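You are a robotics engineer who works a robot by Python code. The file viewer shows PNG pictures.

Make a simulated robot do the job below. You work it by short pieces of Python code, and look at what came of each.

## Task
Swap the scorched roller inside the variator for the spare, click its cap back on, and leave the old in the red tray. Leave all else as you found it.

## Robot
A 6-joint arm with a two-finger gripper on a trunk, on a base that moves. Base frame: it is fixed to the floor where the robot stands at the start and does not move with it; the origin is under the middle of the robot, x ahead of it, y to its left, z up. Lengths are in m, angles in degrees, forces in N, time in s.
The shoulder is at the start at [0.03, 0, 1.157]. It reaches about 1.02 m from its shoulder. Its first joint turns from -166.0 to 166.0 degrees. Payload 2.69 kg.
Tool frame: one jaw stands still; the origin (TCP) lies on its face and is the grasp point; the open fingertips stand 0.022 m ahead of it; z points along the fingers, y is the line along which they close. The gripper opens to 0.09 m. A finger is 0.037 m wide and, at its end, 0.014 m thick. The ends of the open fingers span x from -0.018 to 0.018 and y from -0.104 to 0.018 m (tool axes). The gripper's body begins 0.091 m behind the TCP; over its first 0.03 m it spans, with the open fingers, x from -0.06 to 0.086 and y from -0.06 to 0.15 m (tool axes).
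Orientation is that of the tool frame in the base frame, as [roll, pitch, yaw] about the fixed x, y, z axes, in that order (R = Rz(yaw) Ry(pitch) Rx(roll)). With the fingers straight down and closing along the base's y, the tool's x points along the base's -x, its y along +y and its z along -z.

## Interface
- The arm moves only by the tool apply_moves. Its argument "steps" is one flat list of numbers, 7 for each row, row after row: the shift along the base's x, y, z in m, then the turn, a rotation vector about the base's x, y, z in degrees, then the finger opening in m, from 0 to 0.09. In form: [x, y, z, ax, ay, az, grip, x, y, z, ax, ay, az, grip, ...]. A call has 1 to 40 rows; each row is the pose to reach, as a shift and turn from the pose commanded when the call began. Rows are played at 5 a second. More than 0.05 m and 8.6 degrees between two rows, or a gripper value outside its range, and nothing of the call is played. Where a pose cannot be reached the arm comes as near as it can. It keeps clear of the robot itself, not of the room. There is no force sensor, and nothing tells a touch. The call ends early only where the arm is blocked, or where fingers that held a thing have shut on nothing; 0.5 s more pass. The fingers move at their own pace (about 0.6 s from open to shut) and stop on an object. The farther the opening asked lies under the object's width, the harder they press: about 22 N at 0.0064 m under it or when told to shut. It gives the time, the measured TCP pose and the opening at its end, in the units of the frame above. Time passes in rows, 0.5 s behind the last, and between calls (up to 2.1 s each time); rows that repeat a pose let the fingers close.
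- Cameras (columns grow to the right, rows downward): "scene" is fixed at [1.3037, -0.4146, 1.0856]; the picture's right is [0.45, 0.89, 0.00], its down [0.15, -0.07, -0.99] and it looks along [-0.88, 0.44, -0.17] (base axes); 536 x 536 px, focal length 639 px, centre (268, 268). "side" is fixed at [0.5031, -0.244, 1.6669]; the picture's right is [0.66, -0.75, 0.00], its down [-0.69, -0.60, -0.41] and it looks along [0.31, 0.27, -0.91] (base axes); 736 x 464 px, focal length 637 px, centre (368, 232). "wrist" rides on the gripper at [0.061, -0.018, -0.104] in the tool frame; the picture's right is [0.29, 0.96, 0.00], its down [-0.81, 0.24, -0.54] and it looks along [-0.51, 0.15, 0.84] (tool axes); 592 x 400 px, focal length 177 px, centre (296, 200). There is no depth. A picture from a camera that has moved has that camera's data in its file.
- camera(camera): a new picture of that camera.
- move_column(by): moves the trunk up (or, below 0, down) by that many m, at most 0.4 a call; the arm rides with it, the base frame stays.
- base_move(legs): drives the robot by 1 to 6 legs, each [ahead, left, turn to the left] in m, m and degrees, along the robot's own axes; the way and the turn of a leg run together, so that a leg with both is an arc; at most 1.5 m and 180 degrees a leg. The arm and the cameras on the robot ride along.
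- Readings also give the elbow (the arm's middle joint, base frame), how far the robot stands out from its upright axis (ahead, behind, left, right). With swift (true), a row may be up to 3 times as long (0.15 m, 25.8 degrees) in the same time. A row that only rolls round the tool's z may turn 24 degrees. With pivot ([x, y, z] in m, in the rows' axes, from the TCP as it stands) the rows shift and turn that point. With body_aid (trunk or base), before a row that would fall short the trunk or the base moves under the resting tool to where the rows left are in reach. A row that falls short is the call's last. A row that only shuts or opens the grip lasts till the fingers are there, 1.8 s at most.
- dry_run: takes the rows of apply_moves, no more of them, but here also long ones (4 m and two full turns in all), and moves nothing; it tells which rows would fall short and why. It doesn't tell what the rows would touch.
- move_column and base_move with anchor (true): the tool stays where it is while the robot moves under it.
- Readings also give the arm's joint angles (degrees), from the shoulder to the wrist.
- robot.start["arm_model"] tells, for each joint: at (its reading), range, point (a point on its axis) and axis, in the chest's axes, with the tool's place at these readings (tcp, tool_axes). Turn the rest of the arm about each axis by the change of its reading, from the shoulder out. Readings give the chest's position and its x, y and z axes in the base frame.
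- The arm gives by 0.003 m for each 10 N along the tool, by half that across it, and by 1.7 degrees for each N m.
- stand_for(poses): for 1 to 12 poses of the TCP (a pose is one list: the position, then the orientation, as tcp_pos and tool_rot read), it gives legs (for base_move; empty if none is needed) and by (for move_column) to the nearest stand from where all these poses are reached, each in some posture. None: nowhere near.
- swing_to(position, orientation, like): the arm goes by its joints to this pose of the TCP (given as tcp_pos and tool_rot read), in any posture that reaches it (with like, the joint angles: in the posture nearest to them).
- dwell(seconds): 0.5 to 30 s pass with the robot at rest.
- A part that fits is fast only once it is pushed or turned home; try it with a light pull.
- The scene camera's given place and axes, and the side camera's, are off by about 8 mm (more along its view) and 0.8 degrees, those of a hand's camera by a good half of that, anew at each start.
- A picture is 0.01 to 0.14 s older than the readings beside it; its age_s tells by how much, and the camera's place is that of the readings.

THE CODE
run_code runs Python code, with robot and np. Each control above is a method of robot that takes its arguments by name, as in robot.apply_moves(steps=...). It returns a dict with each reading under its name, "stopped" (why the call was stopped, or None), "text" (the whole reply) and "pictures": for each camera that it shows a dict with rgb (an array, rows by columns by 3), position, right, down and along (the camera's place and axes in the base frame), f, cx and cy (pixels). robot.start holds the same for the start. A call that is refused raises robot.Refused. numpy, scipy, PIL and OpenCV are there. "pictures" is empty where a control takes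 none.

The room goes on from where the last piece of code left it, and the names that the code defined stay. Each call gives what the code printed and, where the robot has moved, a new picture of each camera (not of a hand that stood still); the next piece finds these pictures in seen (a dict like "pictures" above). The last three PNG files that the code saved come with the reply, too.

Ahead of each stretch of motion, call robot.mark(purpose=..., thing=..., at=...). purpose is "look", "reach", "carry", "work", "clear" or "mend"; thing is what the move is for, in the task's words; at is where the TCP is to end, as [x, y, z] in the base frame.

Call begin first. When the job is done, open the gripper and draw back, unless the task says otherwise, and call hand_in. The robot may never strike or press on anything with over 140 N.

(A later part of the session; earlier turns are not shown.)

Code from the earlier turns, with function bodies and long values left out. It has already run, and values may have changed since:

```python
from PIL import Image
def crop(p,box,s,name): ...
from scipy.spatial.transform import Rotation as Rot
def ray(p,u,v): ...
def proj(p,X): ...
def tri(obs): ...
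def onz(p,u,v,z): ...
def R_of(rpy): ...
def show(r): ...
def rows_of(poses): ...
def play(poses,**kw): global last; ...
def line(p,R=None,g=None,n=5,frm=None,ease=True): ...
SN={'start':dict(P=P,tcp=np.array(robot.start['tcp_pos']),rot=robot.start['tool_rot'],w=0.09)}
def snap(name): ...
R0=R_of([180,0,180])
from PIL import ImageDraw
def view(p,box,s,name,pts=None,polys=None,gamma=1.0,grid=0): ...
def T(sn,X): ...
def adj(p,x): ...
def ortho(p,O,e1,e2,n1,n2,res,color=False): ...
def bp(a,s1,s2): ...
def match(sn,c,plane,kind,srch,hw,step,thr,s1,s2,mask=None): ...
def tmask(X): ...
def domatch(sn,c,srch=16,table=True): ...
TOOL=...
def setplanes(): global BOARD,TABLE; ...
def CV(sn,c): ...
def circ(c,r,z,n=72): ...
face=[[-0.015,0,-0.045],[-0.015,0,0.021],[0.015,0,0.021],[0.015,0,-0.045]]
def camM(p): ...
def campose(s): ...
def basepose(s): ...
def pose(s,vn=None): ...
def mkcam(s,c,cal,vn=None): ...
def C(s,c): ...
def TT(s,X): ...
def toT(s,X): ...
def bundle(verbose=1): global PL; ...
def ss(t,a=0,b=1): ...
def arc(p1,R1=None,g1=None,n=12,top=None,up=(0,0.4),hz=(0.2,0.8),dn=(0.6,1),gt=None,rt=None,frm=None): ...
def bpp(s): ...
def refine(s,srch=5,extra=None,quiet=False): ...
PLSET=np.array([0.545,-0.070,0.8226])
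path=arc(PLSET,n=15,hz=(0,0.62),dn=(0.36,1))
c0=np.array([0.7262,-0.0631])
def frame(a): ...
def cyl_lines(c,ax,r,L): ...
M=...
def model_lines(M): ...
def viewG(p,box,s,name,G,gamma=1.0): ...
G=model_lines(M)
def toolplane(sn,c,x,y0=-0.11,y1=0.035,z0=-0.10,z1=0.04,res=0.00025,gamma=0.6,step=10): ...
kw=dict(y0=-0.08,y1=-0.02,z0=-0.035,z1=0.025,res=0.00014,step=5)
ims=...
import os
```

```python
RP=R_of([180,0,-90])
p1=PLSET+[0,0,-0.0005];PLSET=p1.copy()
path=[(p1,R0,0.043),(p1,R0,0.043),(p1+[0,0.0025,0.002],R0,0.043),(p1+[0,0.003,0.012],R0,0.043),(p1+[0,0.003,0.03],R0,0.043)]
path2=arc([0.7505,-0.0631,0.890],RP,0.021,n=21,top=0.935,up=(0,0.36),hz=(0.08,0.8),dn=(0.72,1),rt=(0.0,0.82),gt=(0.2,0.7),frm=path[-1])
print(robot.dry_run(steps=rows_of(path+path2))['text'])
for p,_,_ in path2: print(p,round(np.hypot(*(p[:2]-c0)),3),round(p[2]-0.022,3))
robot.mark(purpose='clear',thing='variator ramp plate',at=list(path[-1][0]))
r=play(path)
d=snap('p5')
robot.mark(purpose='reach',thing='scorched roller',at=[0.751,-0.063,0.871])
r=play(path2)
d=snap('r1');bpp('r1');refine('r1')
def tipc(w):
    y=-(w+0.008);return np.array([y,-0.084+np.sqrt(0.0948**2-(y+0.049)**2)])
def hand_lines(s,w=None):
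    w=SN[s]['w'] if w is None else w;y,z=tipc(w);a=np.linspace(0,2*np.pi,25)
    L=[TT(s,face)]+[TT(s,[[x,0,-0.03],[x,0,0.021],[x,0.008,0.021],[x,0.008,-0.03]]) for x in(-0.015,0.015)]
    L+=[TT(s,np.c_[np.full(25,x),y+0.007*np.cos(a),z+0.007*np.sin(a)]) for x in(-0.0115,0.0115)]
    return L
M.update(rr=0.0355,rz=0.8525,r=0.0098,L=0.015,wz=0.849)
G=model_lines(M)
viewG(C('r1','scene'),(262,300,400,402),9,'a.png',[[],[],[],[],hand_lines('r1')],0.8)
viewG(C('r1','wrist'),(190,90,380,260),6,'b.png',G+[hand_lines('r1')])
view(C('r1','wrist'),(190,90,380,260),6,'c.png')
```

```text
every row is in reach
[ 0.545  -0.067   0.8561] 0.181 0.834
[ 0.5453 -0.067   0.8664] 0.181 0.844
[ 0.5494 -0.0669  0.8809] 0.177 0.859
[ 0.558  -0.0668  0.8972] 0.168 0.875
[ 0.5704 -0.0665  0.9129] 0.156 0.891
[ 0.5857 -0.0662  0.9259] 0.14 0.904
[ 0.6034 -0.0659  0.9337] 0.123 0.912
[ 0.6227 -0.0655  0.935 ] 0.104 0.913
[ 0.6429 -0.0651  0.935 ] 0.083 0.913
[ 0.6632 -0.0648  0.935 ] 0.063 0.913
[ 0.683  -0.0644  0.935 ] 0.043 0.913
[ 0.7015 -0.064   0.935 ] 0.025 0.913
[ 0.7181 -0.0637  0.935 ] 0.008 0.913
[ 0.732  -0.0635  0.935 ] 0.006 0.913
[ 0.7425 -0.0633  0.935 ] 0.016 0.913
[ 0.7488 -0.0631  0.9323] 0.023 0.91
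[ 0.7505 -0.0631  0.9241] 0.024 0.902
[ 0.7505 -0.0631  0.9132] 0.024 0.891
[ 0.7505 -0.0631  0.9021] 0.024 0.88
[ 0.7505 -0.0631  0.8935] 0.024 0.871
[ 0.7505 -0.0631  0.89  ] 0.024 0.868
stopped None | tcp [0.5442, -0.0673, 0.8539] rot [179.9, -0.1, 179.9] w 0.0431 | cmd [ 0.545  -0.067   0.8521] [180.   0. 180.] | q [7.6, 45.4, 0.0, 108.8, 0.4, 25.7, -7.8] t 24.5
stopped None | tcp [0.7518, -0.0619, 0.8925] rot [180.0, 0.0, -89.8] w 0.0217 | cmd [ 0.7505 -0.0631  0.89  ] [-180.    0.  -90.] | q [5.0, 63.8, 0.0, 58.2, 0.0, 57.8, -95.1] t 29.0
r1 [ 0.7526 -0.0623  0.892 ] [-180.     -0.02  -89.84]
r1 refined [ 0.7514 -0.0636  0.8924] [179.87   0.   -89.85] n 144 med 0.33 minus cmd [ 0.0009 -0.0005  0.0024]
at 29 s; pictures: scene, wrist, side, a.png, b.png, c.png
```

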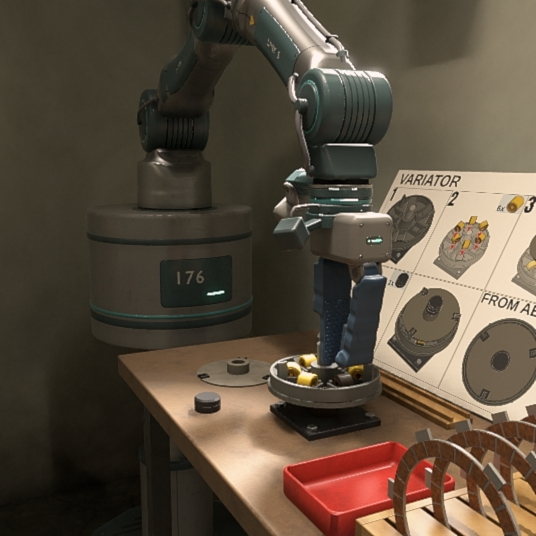

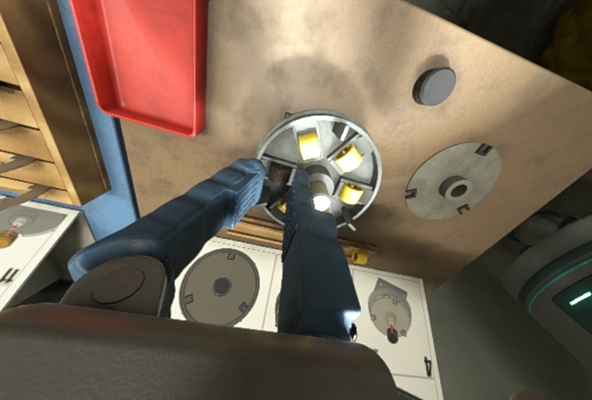

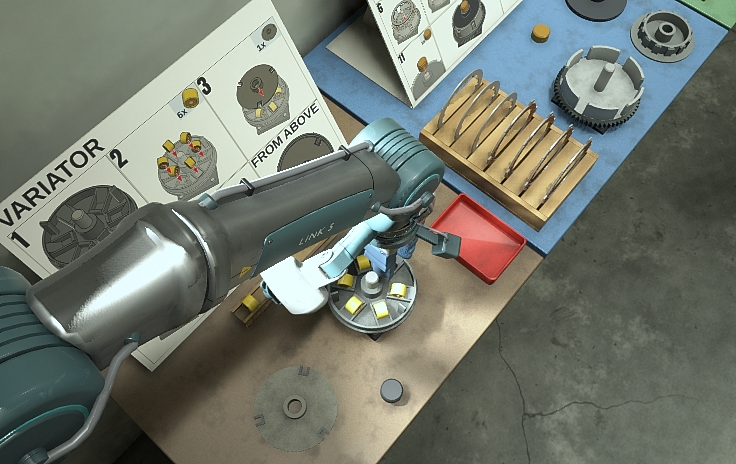

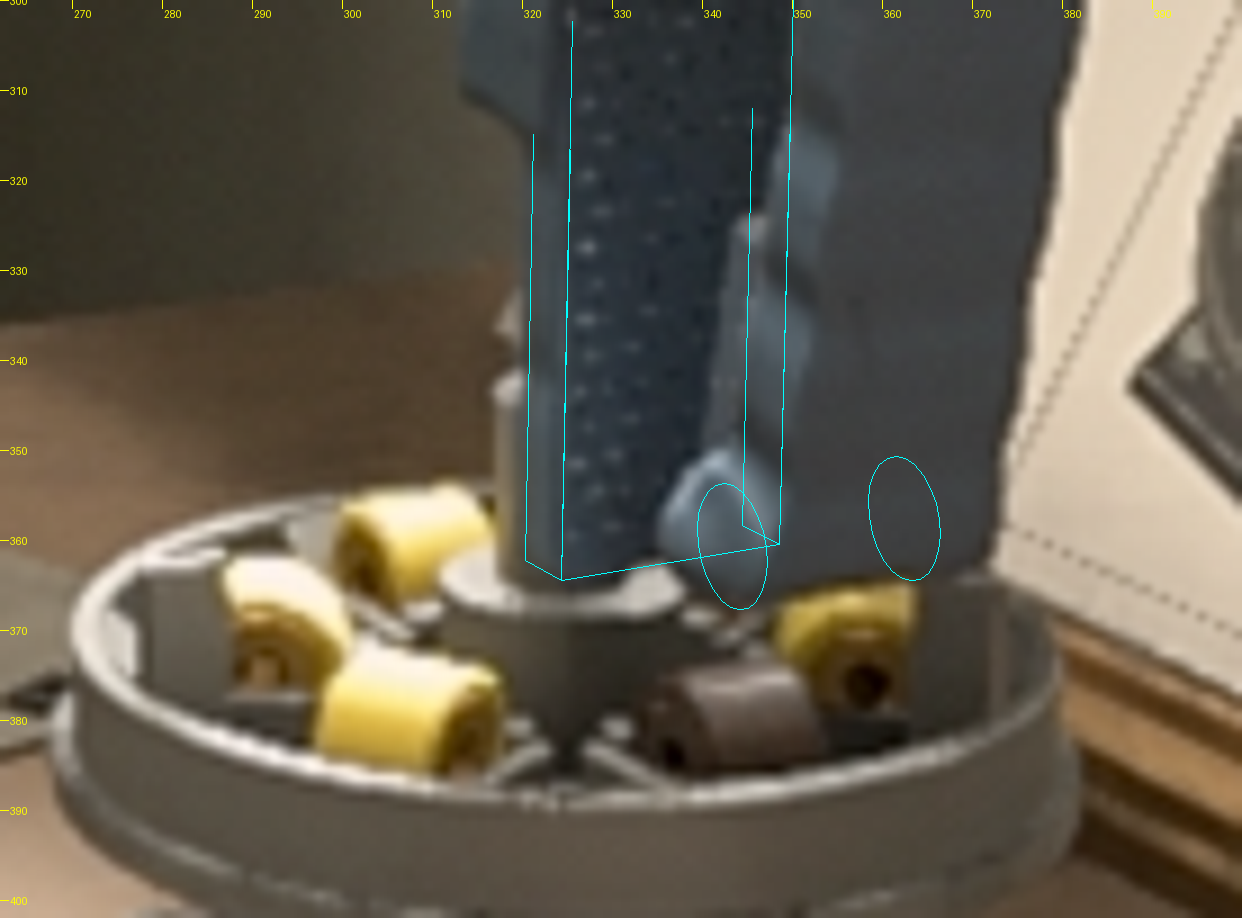

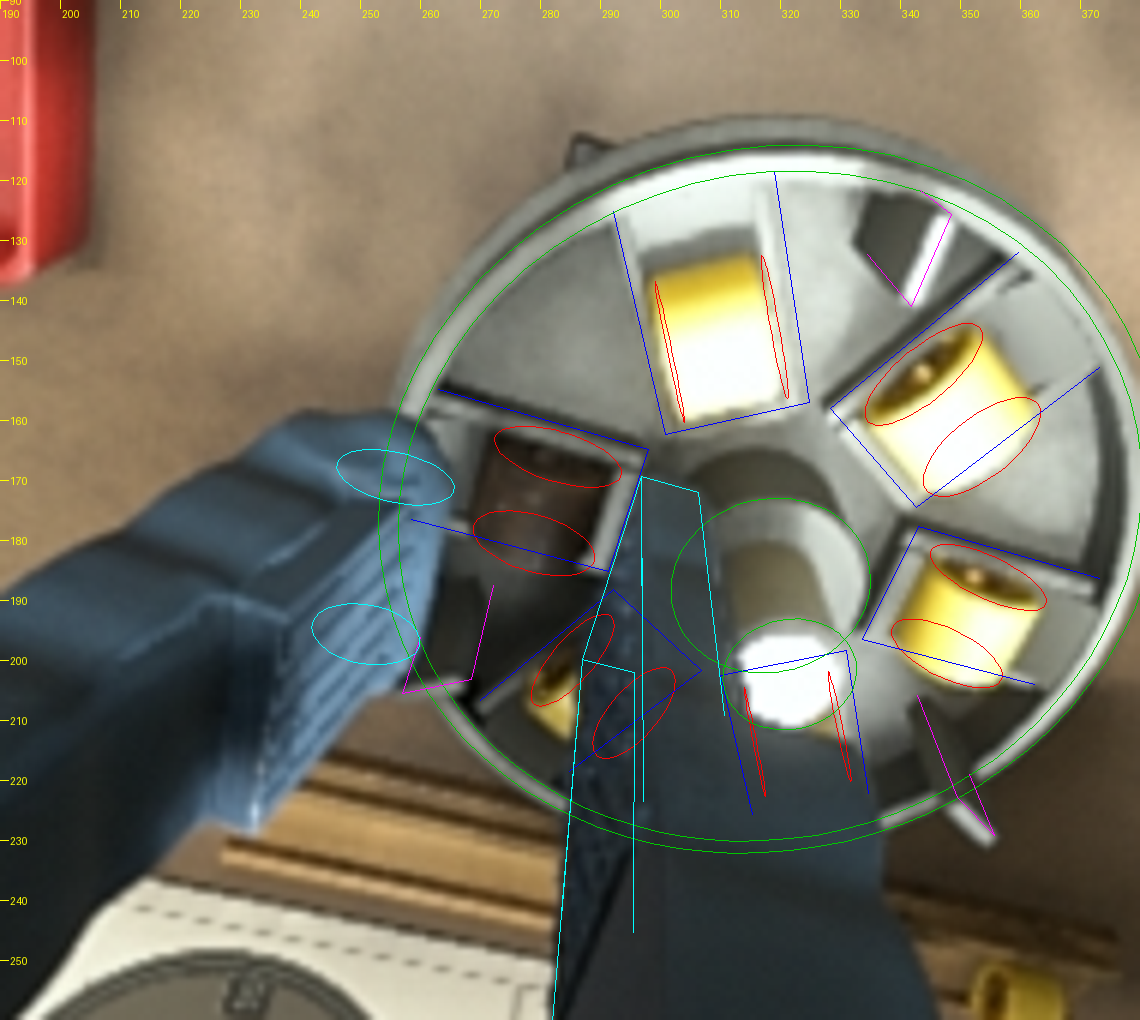

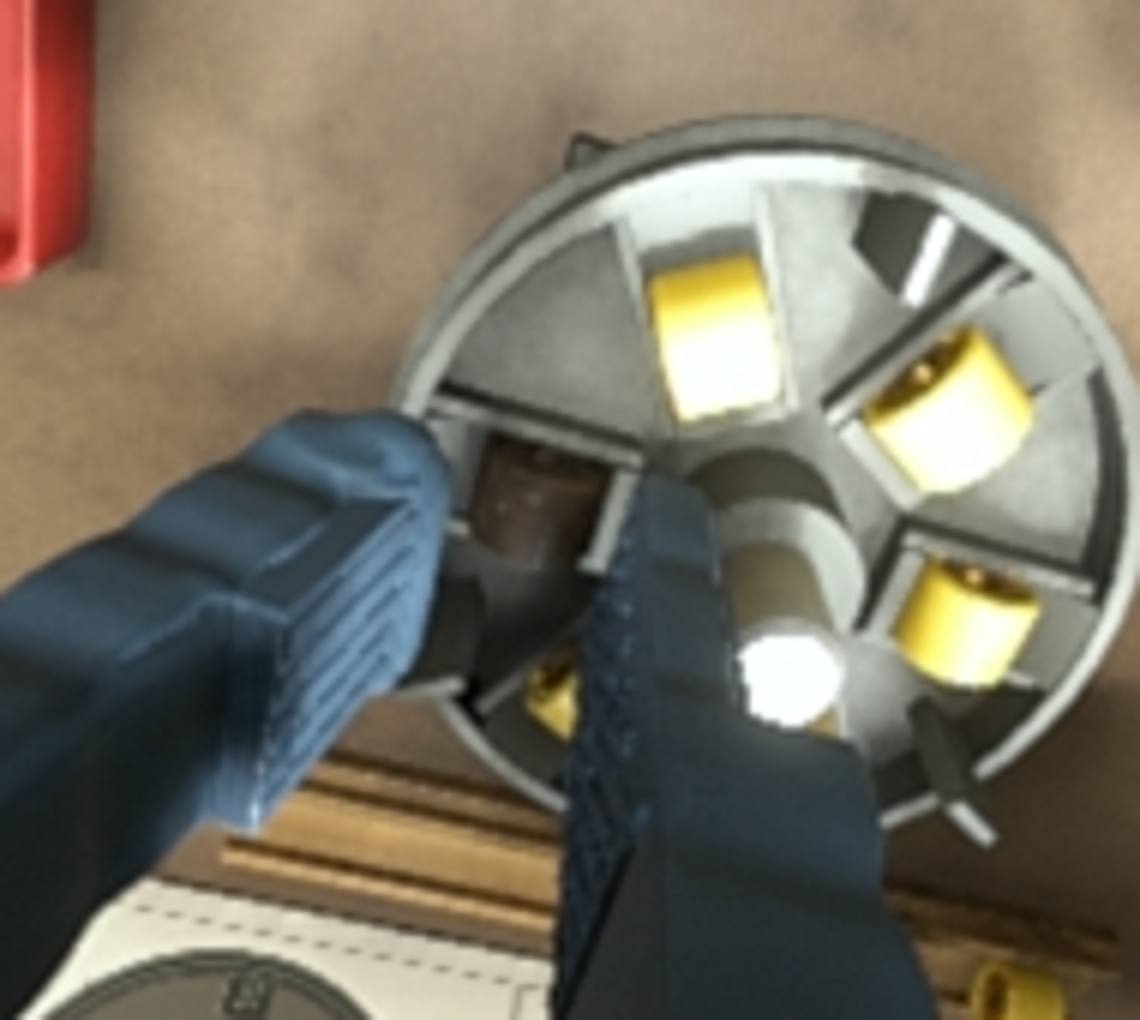

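```python
import time
for s in ['c5','p5']: refine(s)
TOOL['pa'][2].append(('r1','scene',(324.6,364.5)))
t0=time.time();F=bundle(1);print(time.time()-t0)
G=model_lines(M)
viewG(C('r1','wrist'),(240,105,390,240),8,'a.png',G+[hand_lines('r1')],0.7)
viewG(C('p4','scene'),(262,332,388,402),10,'b.png',G,0.8)
viewG(C('r1','side'),(320,226,424,338),9,'c.png',G+[hand_lines('r1')])
```

```text
c5 refined [ 0.645  -0.1472  0.8505] [-179.95    0.06  179.92] n 104 med 0.34 minus cmd [ 0.     -0.0002  0.0005]
p5 refined [ 0.5445 -0.0671  0.853 ] [179.8   -0.08 179.88] n 122 med 0.4 minus cmd [-0.0005 -0.0001  0.0009]
{'scene': array([-0.0042,  0.0037,  0.007 , -0.0002, -0.0034, -0.0031]), 'side': array([ 0.0022, -0.0003,  0.0078, -0.0031,  0.0031,  0.0024]), 'wrist': array([ 0.0041, -0.0024, -0.0091, -0.0048, -0.0003,  0.0002])} plane [ 0.1597 -0.0027  0.5776  0.7999] [0.0008 0.0016 0.0017 0.0011] wrist sd [0.0004 0.0006 0.0009 0.001  0.0011 0.0014]
cap [ 0.7257 -0.0626  0.8939] [0.0006 0.0005 0.0012]
pa [0.0152 0.0002 0.0209]
pb [-0.0152  0.0003  0.0208]
pc [ 0.0152  0.0003 -0.0452]
pd [-0.0151  0.0002 -0.0451]
c1 [ 0.7271 -0.0456  0.8994] [-179.76    0.13  179.91] cmd [ 0.7263 -0.0455  0.897 ]
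c2 [ 0.7264 -0.0473  0.8978] [-179.92    0.06  179.9 ] cmd [ 0.7258 -0.0482  0.8952]
c3 [ 0.7252 -0.048   0.937 ] [-179.82   -0.    179.94] cmd [ 0.7258 -0.0482  0.9352]
c4 [ 0.644  -0.1495  0.8224] [-179.86    0.09  179.89] cmd [ 0.645 -0.15   0.821]
c5 [ 0.645  -0.1473  0.8505] [-179.94    0.06  179.93] cmd [ 0.645 -0.147  0.85 ]
h1 [ 0.7239 -0.0349  0.9664] [-179.97   -0.04  179.92] cmd [ 0.724 -0.034  0.965]
p1 [ 0.725  -0.0455  0.888 ] [-179.94   -0.06  179.95] cmd [ 0.7256 -0.046   0.8875]
p2 [ 0.7255 -0.0475  0.8871] [-179.97   -0.08  179.89] cmd [ 0.7256 -0.0478  0.8853]
p3 [ 0.725  -0.0477  0.9314] [-179.97   -0.12  179.9 ] cmd [ 0.7256 -0.0478  0.9303]
p4 [ 0.5453 -0.0704  0.8246] [179.9   -0.01 179.91] cmd [ 0.545  -0.07    0.8226]
p5 [ 0.5444 -0.0673  0.8531] [179.81  -0.08 179.88] cmd [ 0.545  -0.067   0.8521]
r1 [ 0.7518 -0.063   0.8925] [179.92   0.04 -89.86] cmd [ 0.7505 -0.0631  0.89  ]
start [ 0.4994 -0.3082  0.9136] [ 179.93   -0.08 -179.99] cmd None
1.090914249420166
at 29 s; pictures: a.png, b.png, c.png
```

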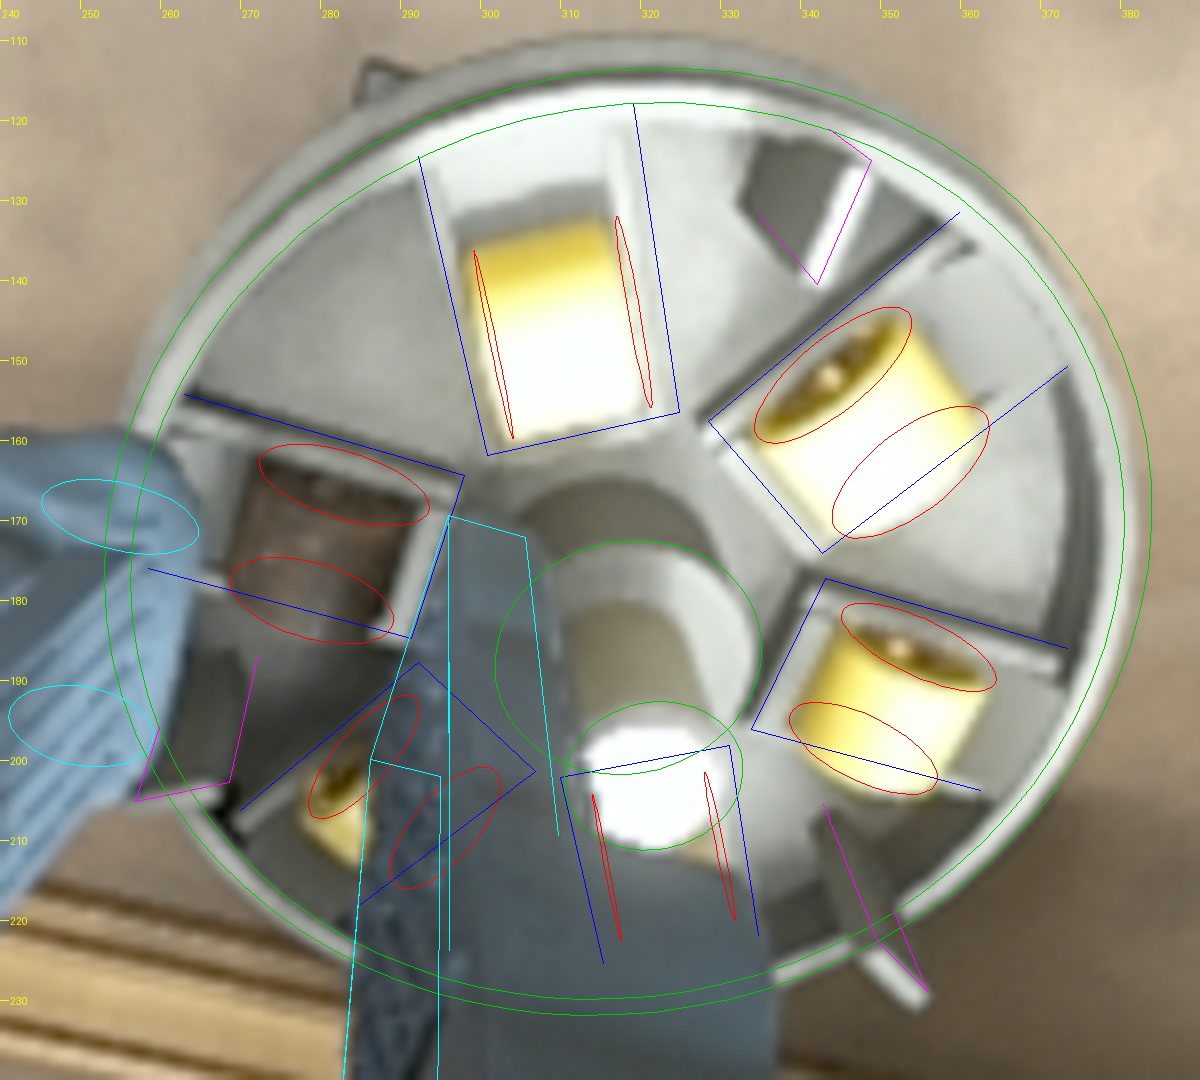

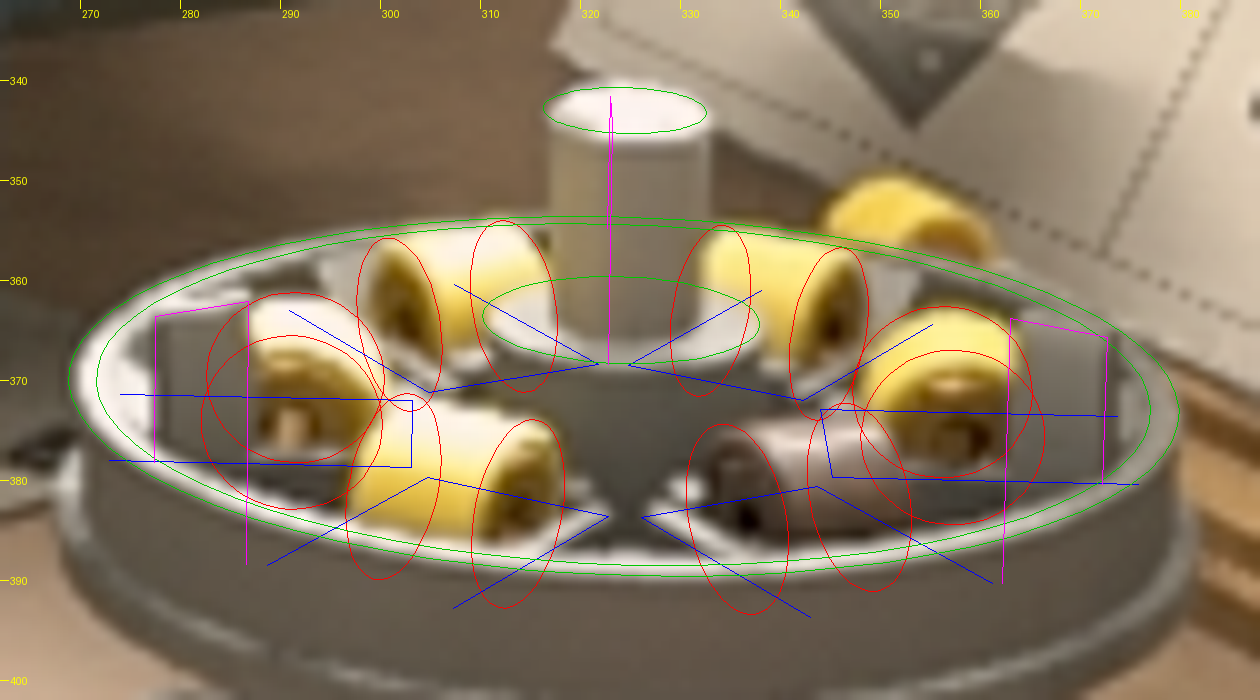

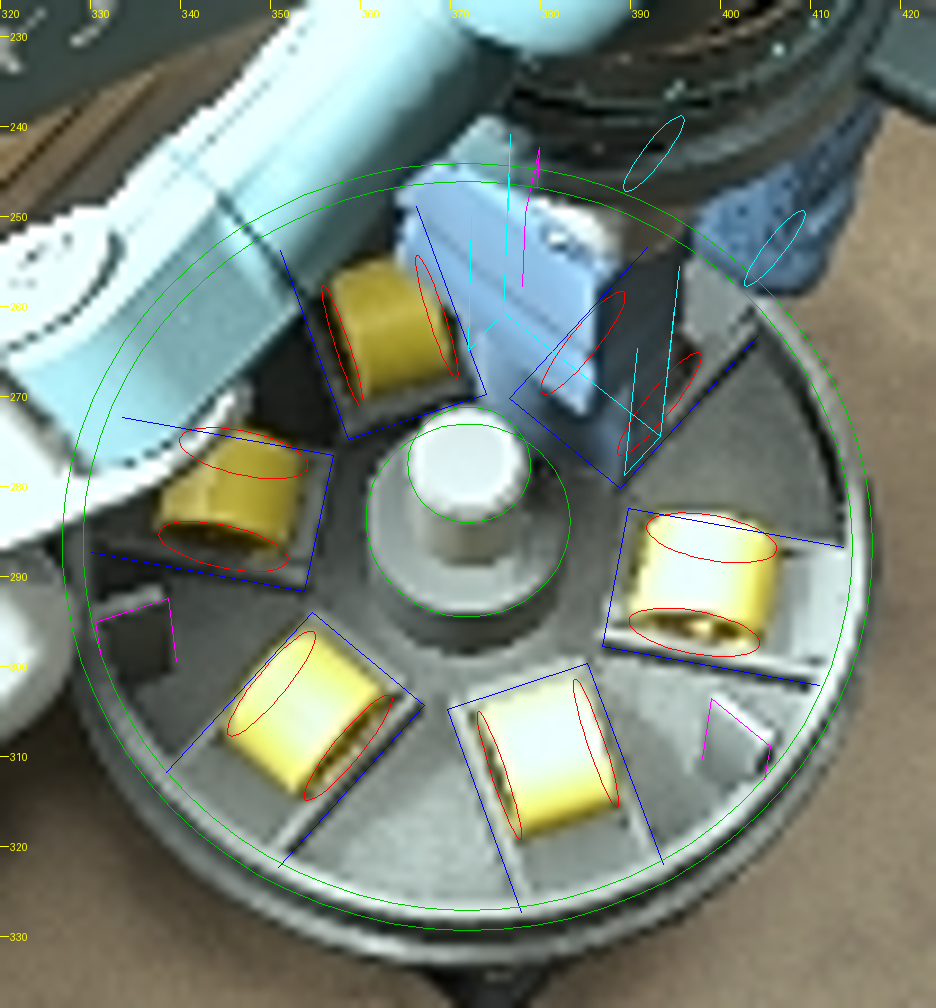

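```python
c0=np.array([0.7266,-0.0623]);M.update(r=0.0095,L=0.0152,wz=0.8485,rim=0.0593,rz=0.8523)
G=model_lines(M)
r=play(line([0.7503,-0.0625,0.8685],RP,0.018,n=6))
d=snap('r2');bpp('r2');refine('r2')
viewG(C('r2','scene'),(280,320,400,402),10,'a.png',[[],[],[],[],hand_lines('r2')],0.6)
viewG(C('r2','wrist'),(230,130,350,240),8,'b.png',G+[hand_lines('r2')],0.6)
view(C('r2','wrist'),(230,130,350,240),8,'c.png',gamma=0.55)
```

```text
stopped None | tcp [0.7522, -0.0615, 0.8849] rot [-179.8, 0.1, -89.9] w 0.0184 | cmd [ 0.7503 -0.0625  0.8685] [-180.    0.  -90.] | q [4.9, 65.3, 0.0, 57.0, 0.1, 57.5, -95.0] t 30.3
r2 [ 0.7527 -0.0613  0.8844] [-179.83    0.07  -89.88]
r2 refined [ 0.7522 -0.0618  0.8837] [-179.91    0.05  -89.82] n 127 med 0.32 minus cmd [0.0019 0.0007 0.0152]
at 30 s; pictures: scene, wrist, side, a.png, b.png, c.png
```

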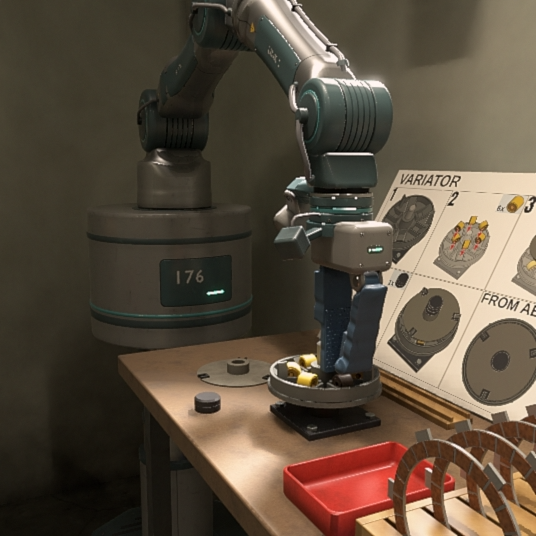

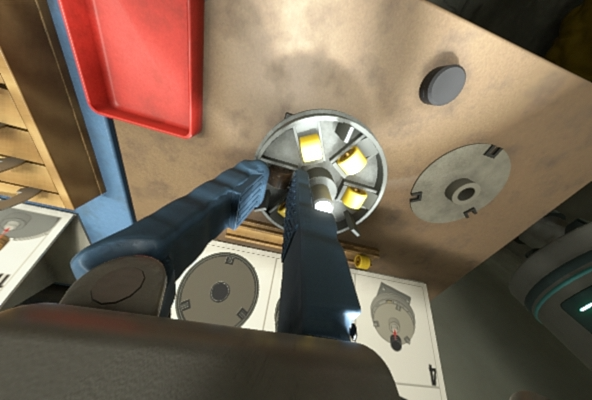

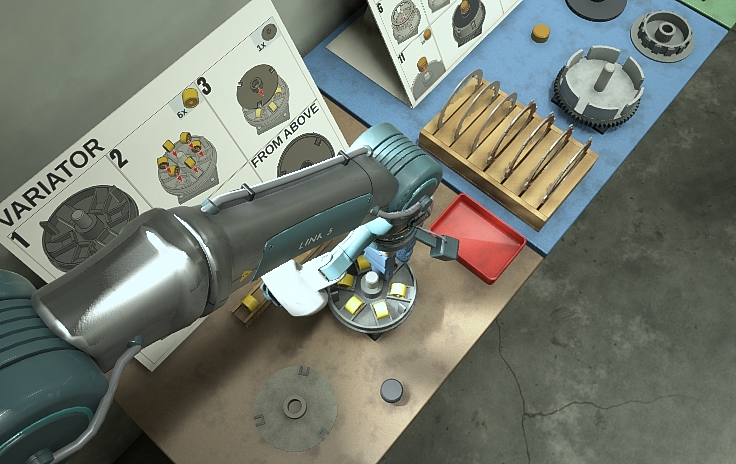

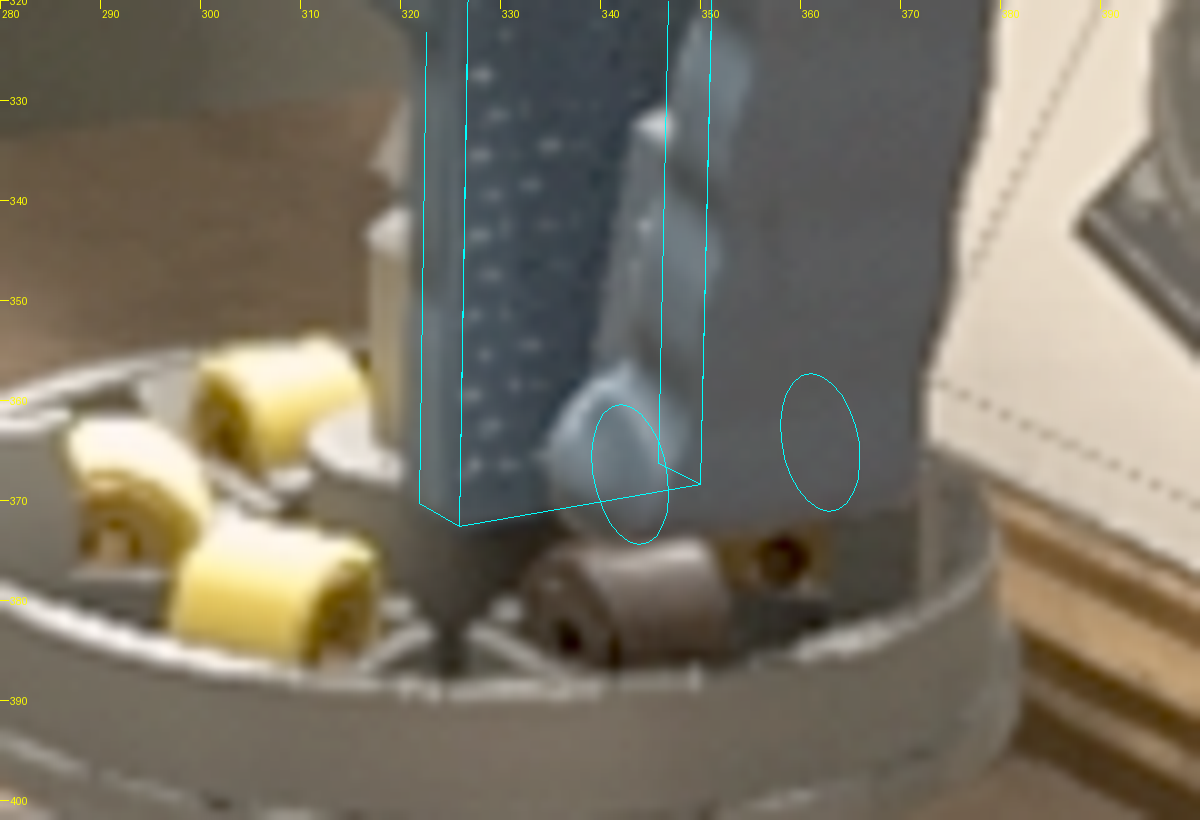

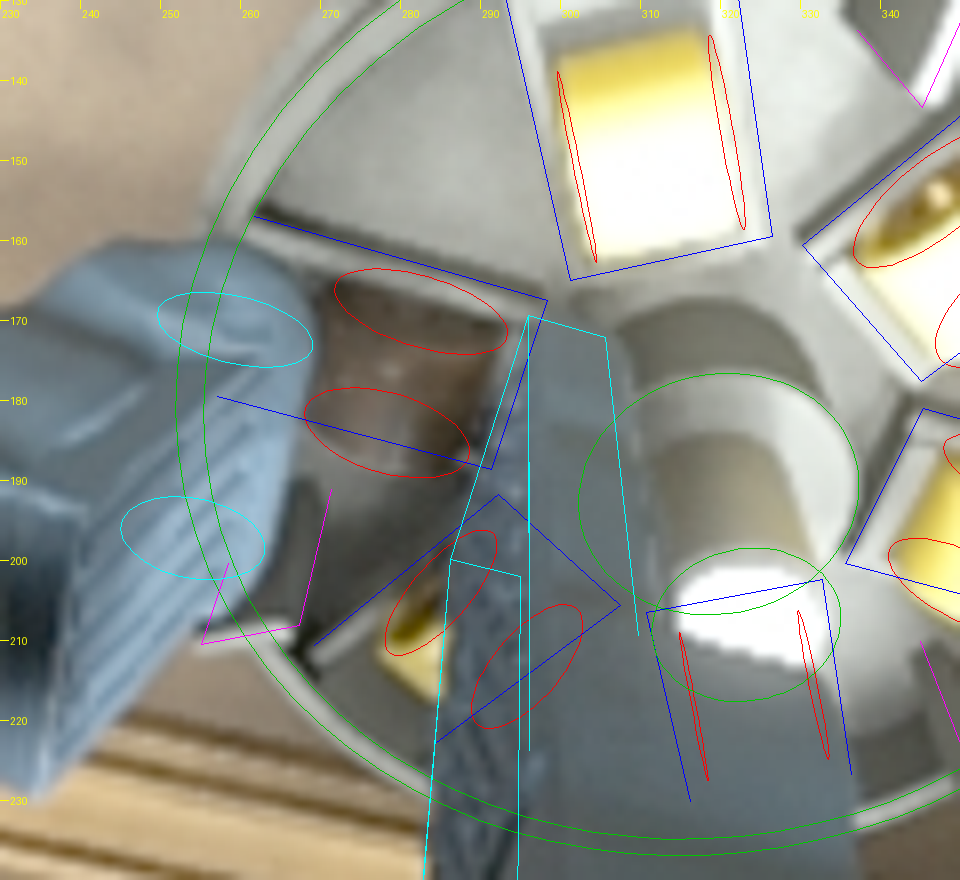

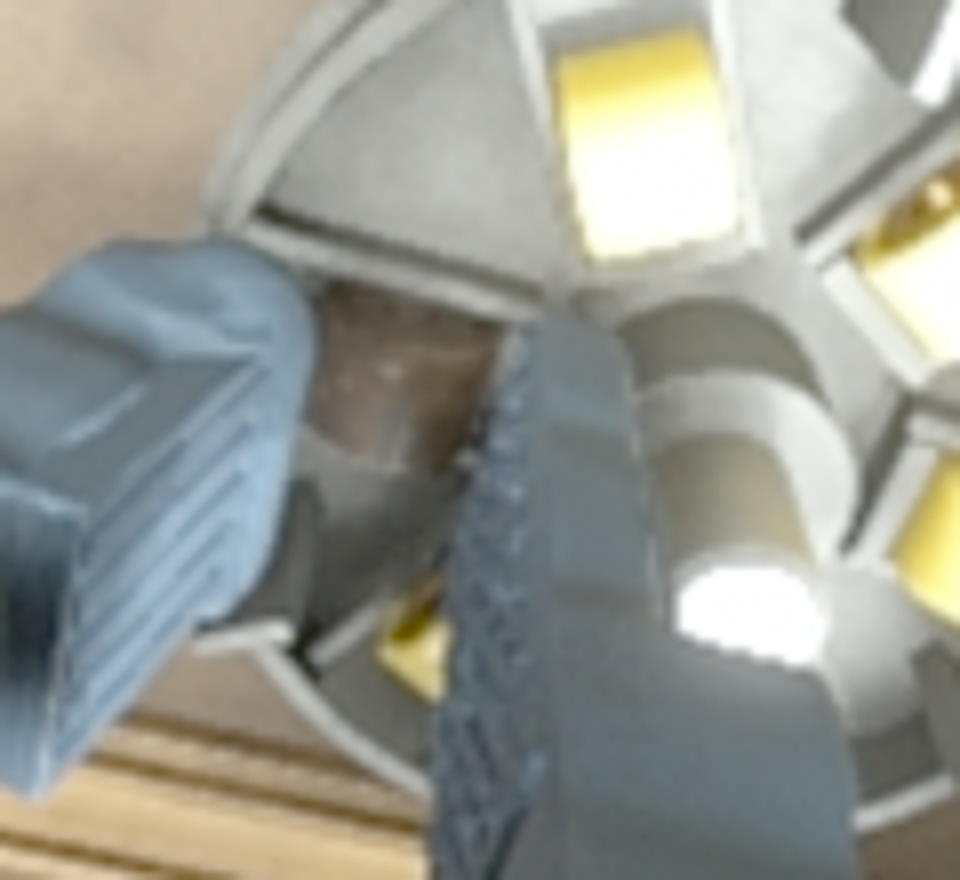

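```python
kw=dict(y0=-0.02,y1=0.03,z0=-0.045,z1=0.03,res=0.00016,step=5)
Image.fromarray(np.vstack([np.hstack([toolplane(s,'scene',0.0,**kw) for s in('start','c4','c5','p5')]),np.hstack([toolplane(s,'wrist',0.0,**kw) for s in('start','h1','c5','r1')])])).save('a.png')
for s in('start','c4','c5','p5'): print(s,toT(s,C(s,'scene')['position']))
view(C('r2','side'),(350,230,420,300),14,'b.png',gamma=0.8,grid=10)
view(C('r2','scene'),(295,290,385,390),11,'c.png',gamma=0.6,grid=10)
```

```text
start [-0.7966 -0.1073 -0.1684]
c4 [-0.6532 -0.2654 -0.2567]
c5 [-0.6518 -0.2677 -0.2293]
p5 [-0.7522 -0.3459 -0.2299]
at 30 s; pictures: a.png, b.png, c.png
```

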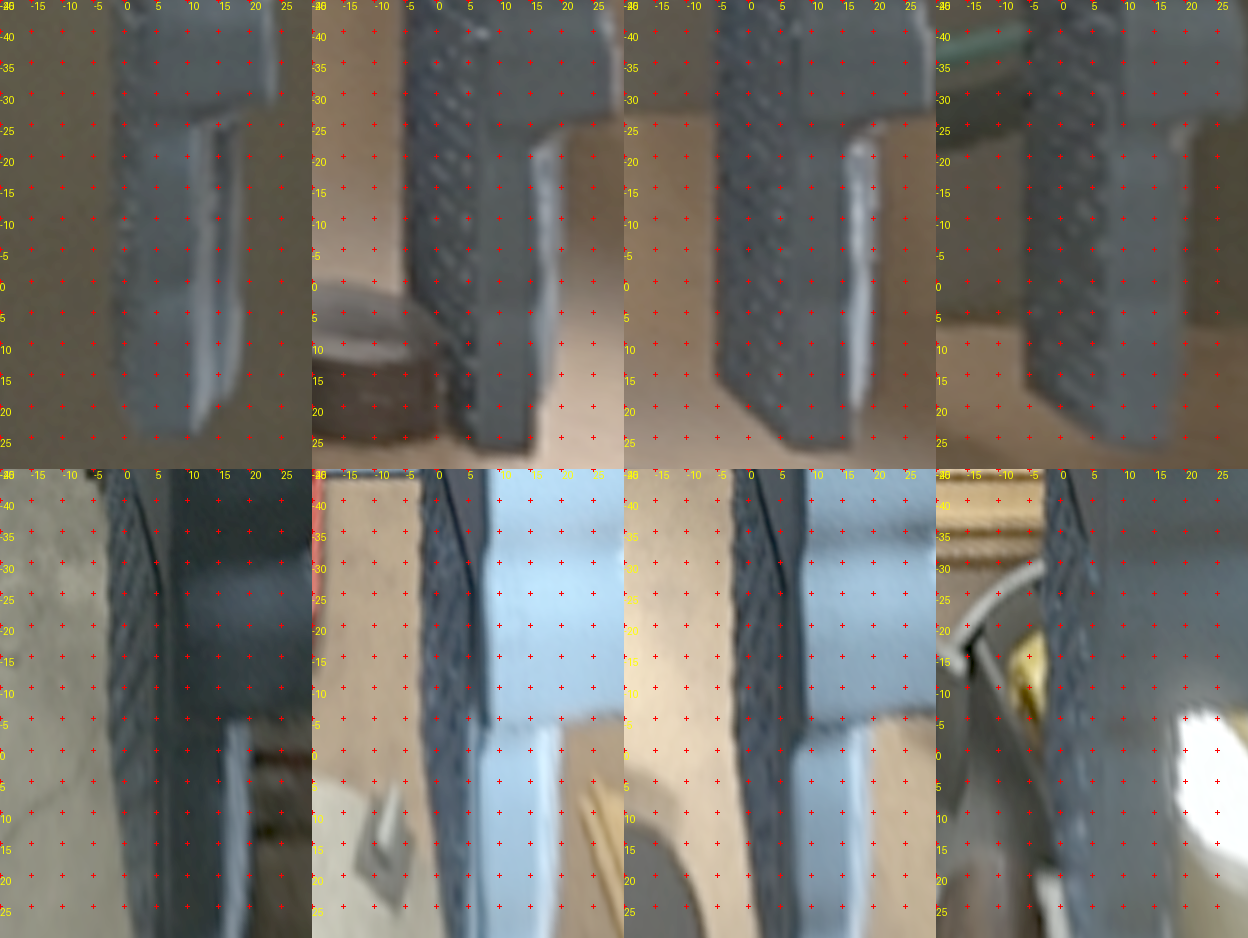

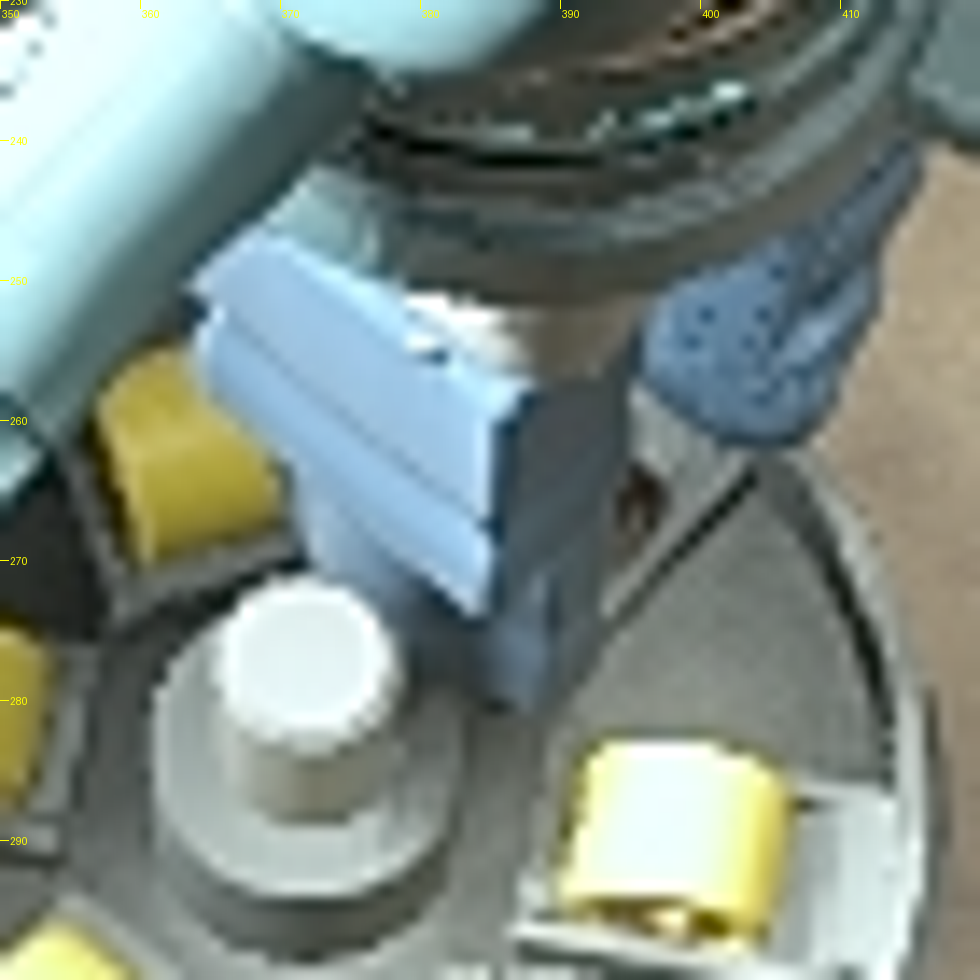

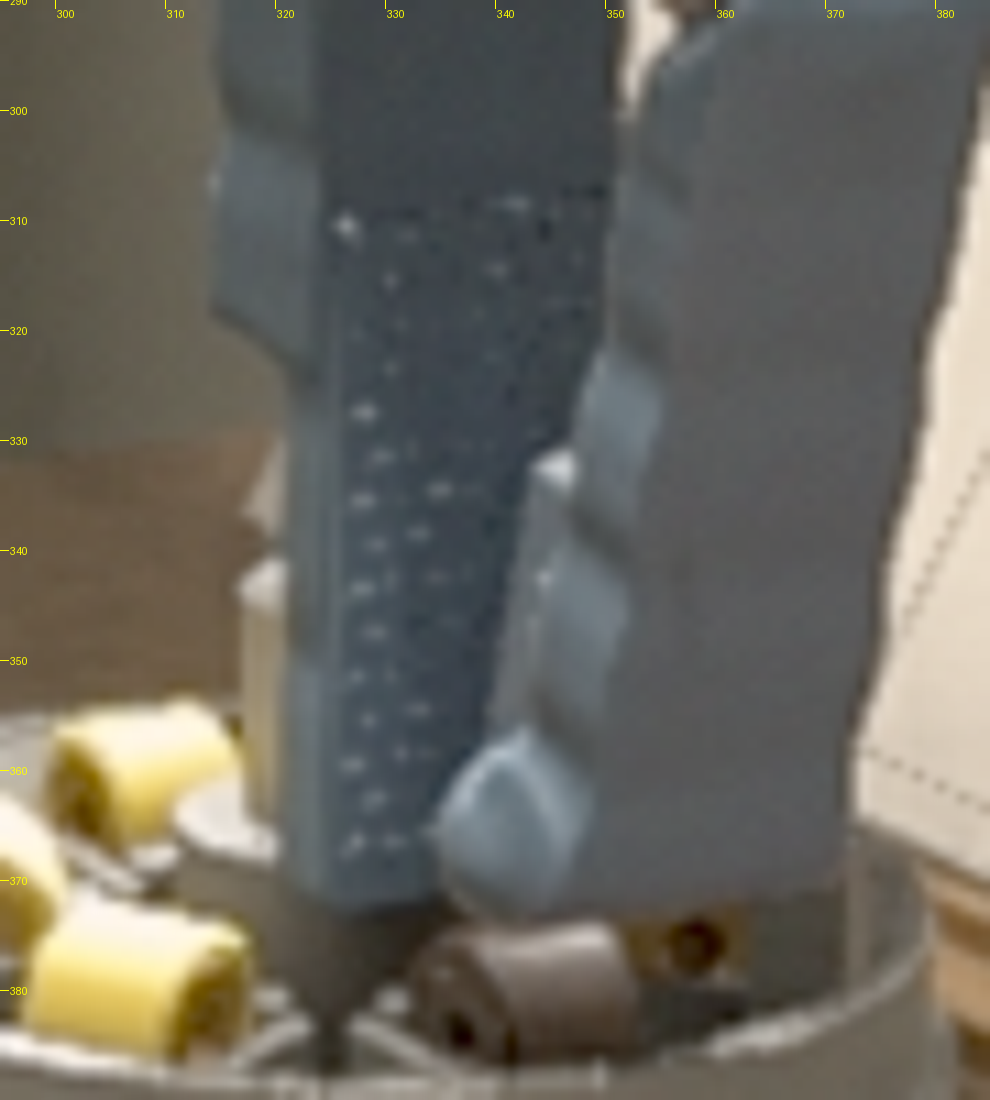

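```python
from scipy.spatial import ConvexHull
def hull_pts(V,step=0.0012):
    V=np.array(V);H=ConvexHull(V);out=[]
    for s in H.simplices:
        a,b,c=V[s];n=int(max(np.linalg.norm(b-a),np.linalg.norm(c-a),np.linalg.norm(c-b))/step)+1
        for i in range(n+1):
            for j in range(n+1-i): out.append(a+(b-a)*i/n+(c-a)*j/n)
    out=np.array(out);_,ix=np.unique(np.round(out/step).astype(int),axis=0,return_index=True);return np.vstack([out[ix],V])
FV=[[sx*0.0152,y,z] for sx in(-1,1) for y in(0,0.0087) for z in(-0.03,0.0215)]+[[sx*0.004,y,z] for sx in(-1,1) for y,z in[(0.0178,-0.03),(0.0175,0.016),(0.012,0.021)]]
FP=np.vstack([hull_pts(FV,0.0015),hull_pts([[x,y,z] for x in(-.018,.018) for y in(0.001,0.019) for z in(-0.03,-0.05)],0.004)])
HG=np.array([0,-0.049,-0.084])
def jawR(w):
    y,z=tipc(w);y0,z0=tipc(0.0429)
    return Rot.from_rotvec([-(np.arctan2(y+0.049,z+0.084)-np.arctan2(y0+0.049,z0+0.084)),0,0])
y_,z_=tipc(0.0429)
MS=np.array([[x,y_,z_] for x in np.linspace(-0.0122,0.0122,11)]+[[x,-0.056,0.003] for x in np.linspace(-0.0115,0.0115,11)]);MSr=np.r_[[0.0072]*11,[0.0075]*11]
MB=hull_pts([[x,y,z] for x in(-.015,.015) for y in(-0.063,-0.046) for z in(-0.035,0.003)],0.003)
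def sbox(q,lo,hi):
    lo,hi=np.array(lo),np.array(hi);d=np.maximum(lo-q,q-hi);return np.linalg.norm(np.maximum(d,0),axis=-1)+np.minimum(d.max(-1),0)
def sdf_parts(X):
    r=np.hypot(X[:,0],X[:,1]);rz=np.c_[r,X[:,2]];o={}
    o['boss']=sbox(rz,[-1,0],[0.015,0.8625]);o['shaft']=sbox(rz,[-1,0],[0.0088,0.8865]);o['rim']=sbox(rz,[0.0563,0],[0.0595,0.8555]);o['floor']=X[:,2]-0.8428
    for a in(0,60,-60):
        er,et=frame(a);q=np.c_[X@er,abs(X@et),X[:,2]]
        o['wall%d'%a]=np.minimum(sbox(q,[0.0225,0.0086,0],[0.056,0.011,0.8487]),sbox(q,[0.0225,-1,0],[0.0253,0.011,0.8487]))
        o['ramp%d'%a]=np.maximum.reduce([(q[:,2]-0.855)*0.819-(q[:,0]-0.0565)*0.574,q[:,1]-0.0088,q[:,0]-0.057])
        if a: o['nb%d'%a]=sbox(np.c_[np.hypot(q[:,0]-0.0355,q[:,2]-0.8523),q[:,1]],[-1,-1],[0.0096,0.0077])
    er,et=frame(30);o['rib']=sbox(np.c_[X@er,X@et,X[:,2]],[0.0458,-0.0016,0],[0.057,0.0016,0.8712])
    return o
def clear(t,R,w,det=False):
    J=jawR(w)
    X=np.vstack([FP,HG+J.apply(MB-HG),HG+J.apply(MS-HG)]);rad=np.r_[np.zeros(len(FP)+len(MB)),MSr]
    X=t+R.apply(X);keep=X[:,2]<0.895;isf=(np.arange(len(X))<len(FP))[keep]
    o=sdf_parts(X[keep])
    if det: return {k+n:round(1000*float((v-rad[keep])[m].min()),1) for k,v in o.items() for n,m in(('F',isf),('M',~isf)) if m.any() and (v-rad[keep])[m].min()<0.004}
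    return min((v-rad[keep]).min() for v in o.values())
RC=np.array([0.0355,0,0.8523])
def grip_pose(side,phi,th,psi,cx,cz):
    # side=+1: fixed finger on +y. phi>0: hand leans outward. cx,cz: where the jaw's tip meets the end face
    R=Rot.from_euler('z',psi,degrees=True)*Rot.from_euler('y',phi,degrees=True)*Rot.from_euler('x',side*th,degrees=True)*R_of([180,0,180 if side>0 else 0])
    ex,ey,ez=R.as_matrix().T
    n=np.array([ey[0],0,ey[2]]);sup=0.0076*abs(ey[1])+0.0095*np.linalg.norm(n)
    xs=0.0115*(1 if ex[2]<0 else -1)
    Sc=RC+np.array([cx,-side*0.0146,cz])
    yt=(Sc-RC)@ey-sup;w=-yt-0.008
    t=Sc-R.apply([xs,yt,tipc(w)[1]])
    fc=R.inv().apply(RC+[0,side*0.0076,0]+0.0095*n/(np.linalg.norm(n)+1e-9)-t)
    # nearest point of the tip line to the roller's axis
    u=np.linspace(-0.0115,0.0115,24);Lp=Sc+np.outer(u-xs,ex)-RC;rho=np.hypot(Lp[:,0],Lp[:,2]).min()
    return t,R,w,fc,rho
def score(*a):
    t,R,w,fc,rho=grip_pose(*a);ey=R.apply([0,1,0])
    return min(clear(t,R,w),clear(t+ey*0.0007,R,w+0.0035)),rho
print(len(FP),len(MB));t0=time.time();RES=[]
for side in(1,-1):
  for phi in(-40,-30,-20,-10,0.1,10,20,30,40,50):
    best=[]
    for th in(8,12,16,20,24):
      bb=(-1,)
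      for cx in np.arange(-0.012,0.0121,0.002):
        for cz in np.arange(-0.002,0.0066,0.001):
          rho=grip_pose(side,phi,th,0,cx,cz)[4]
          if not 0.005<rho<0.0066: continue
          s,_=score(side,phi,th,0,cx,cz);RES.append((s,side,phi,th,cx,cz,rho))
          if s>bb[0]: bb=(s,cx,cz)
      best.append('th%d: %.1f (%.0f,%.0f)'%(th,*[1000*v for v in bb]))
    print(side,phi,best)
print(time.time()-t0)
```

```text
2690 546
1 -40 ['th8: -1.6 (2,6)', 'th12: -1.6 (4,5)', 'th16: -1.5 (4,5)', 'th20: -1.5 (4,5)', 'th24: -1.5 (4,4)']
1 -30 ['th8: -1.6 (-2,5)', 'th12: -1.6 (2,6)', 'th16: -1.5 (0,6)', 'th20: -1.5 (-4,4)', 'th24: -1.3 (-4,5)']
1 -20 ['th8: -1.6 (-2,6)', 'th12: -1.6 (-4,4)', 'th16: -1.6 (-4,4)', 'th20: -1.5 (0,5)', 'th24: -1.4 (-4,4)']
1 -10 ['th8: -2.3 (-2,6)', 'th12: -2.4 (-2,6)', 'th16: -2.6 (-2,6)', 'th20: -2.8 (-2,6)', 'th24: -2.9 (-2,6)']
1 0.1 ['th8: -6.4 (12,6)', 'th12: -6.6 (12,5)', 'th16: -6.7 (12,5)', 'th20: -6.8 (12,5)', 'th24: -6.8 (12,5)']
1 10 ['th8: -4.6 (8,5)', 'th12: -5.3 (12,4)', 'th16: -5.9 (12,4)', 'th20: -6.2 (12,3)', 'th24: -6.4 (12,3)']
1 20 ['th8: -2.1 (8,4)', 'th12: -2.9 (8,4)', 'th16: -3.7 (8,4)', 'th20: -4.5 (8,4)', 'th24: -5.3 (8,4)']
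1 30 ['th8: -1.0 (4,5)', 'th12: -0.8 (2,6)', 'th16: -1.4 (6,4)', 'th20: -2.1 (6,4)', 'th24: -2.9 (6,4)']
1 40 ['th8: -1.0 (-2,6)', 'th12: 0.0 (0,6)', 'th16: -0.6 (2,6)', 'th20: -0.5 (2,6)', 'th24: -1.1 (2,6)']
1 50 ['th8: -0.7 (-2,6)', 'th12: -0.4 (-2,6)', 'th16: -0.4 (-2,6)', 'th20: -1.0 (0,6)', 'th24: -1.1 (0,6)']
-1 -40 ['th8: -7.8 (-10,0)', 'th12: -8.1 (-10,-1)', 'th16: -8.3 (-4,5)', 'th20: -8.4 (-4,5)', 'th24: -8.7 (-12,-2)']
-1 -30 ['th8: -8.9 (6,-2)', 'th12: -8.8 (-12,0)', 'th16: -8.6 (-12,0)', 'th20: -8.4 (-12,-1)', 'th24: -8.4 (-12,0)']
-1 -20 ['th8: -8.7 (6,2)', 'th12: -8.6 (6,2)', 'th16: -8.6 (6,-1)', 'th20: -8.6 (6,2)', 'th24: -8.6 (6,-1)']
-1 -10 ['th8: -8.5 (-4,5)', 'th12: -8.5 (-6,5)', 'th16: -8.6 (-8,5)', 'th20: -8.6 (-8,4)', 'th24: -8.7 (-6,5)']
-1 0.1 ['th8: -6.8 (0,6)', 'th12: -7.5 (2,6)', 'th16: -8.3 (4,6)', 'th20: -8.6 (12,5)', 'th24: -8.7 (12,5)']
-1 10 ['th8: -4.9 (0,6)', 'th12: -5.6 (0,6)', 'th16: -6.3 (2,6)', 'th20: -6.9 (2,6)', 'th24: -7.3 (2,6)']
-1 20 ['th8: -4.2 (-2,6)', 'th12: -4.2 (-2,6)', 'th16: -5.0 (-2,6)', 'th20: -5.3 (0,6)', 'th24: -6.0 (0,6)']
-1 30 ['th8: -3.6 (-4,5)', 'th12: -4.0 (-2,6)', 'th16: -3.8 (-2,6)', 'th20: -4.2 (-2,6)', 'th24: -4.9 (-2,6)']
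-1 40 ['th8: -2.9 (-4,5)', 'th12: -2.9 (-4,5)', 'th16: -3.6 (-4,5)', 'th20: -4.0 (-2,6)', 'th24: -3.7 (-2,6)']
-1 50 ['th8: -3.5 (-4,5)', 'th12: -3.2 (-4,5)', 'th16: -2.9 (-4,5)', 'th20: -2.9 (-4,5)', 'th24: -3.7 (-4,5)']
10.639542818069458
at 30 s; pictures: none, as the robot has not moved
```

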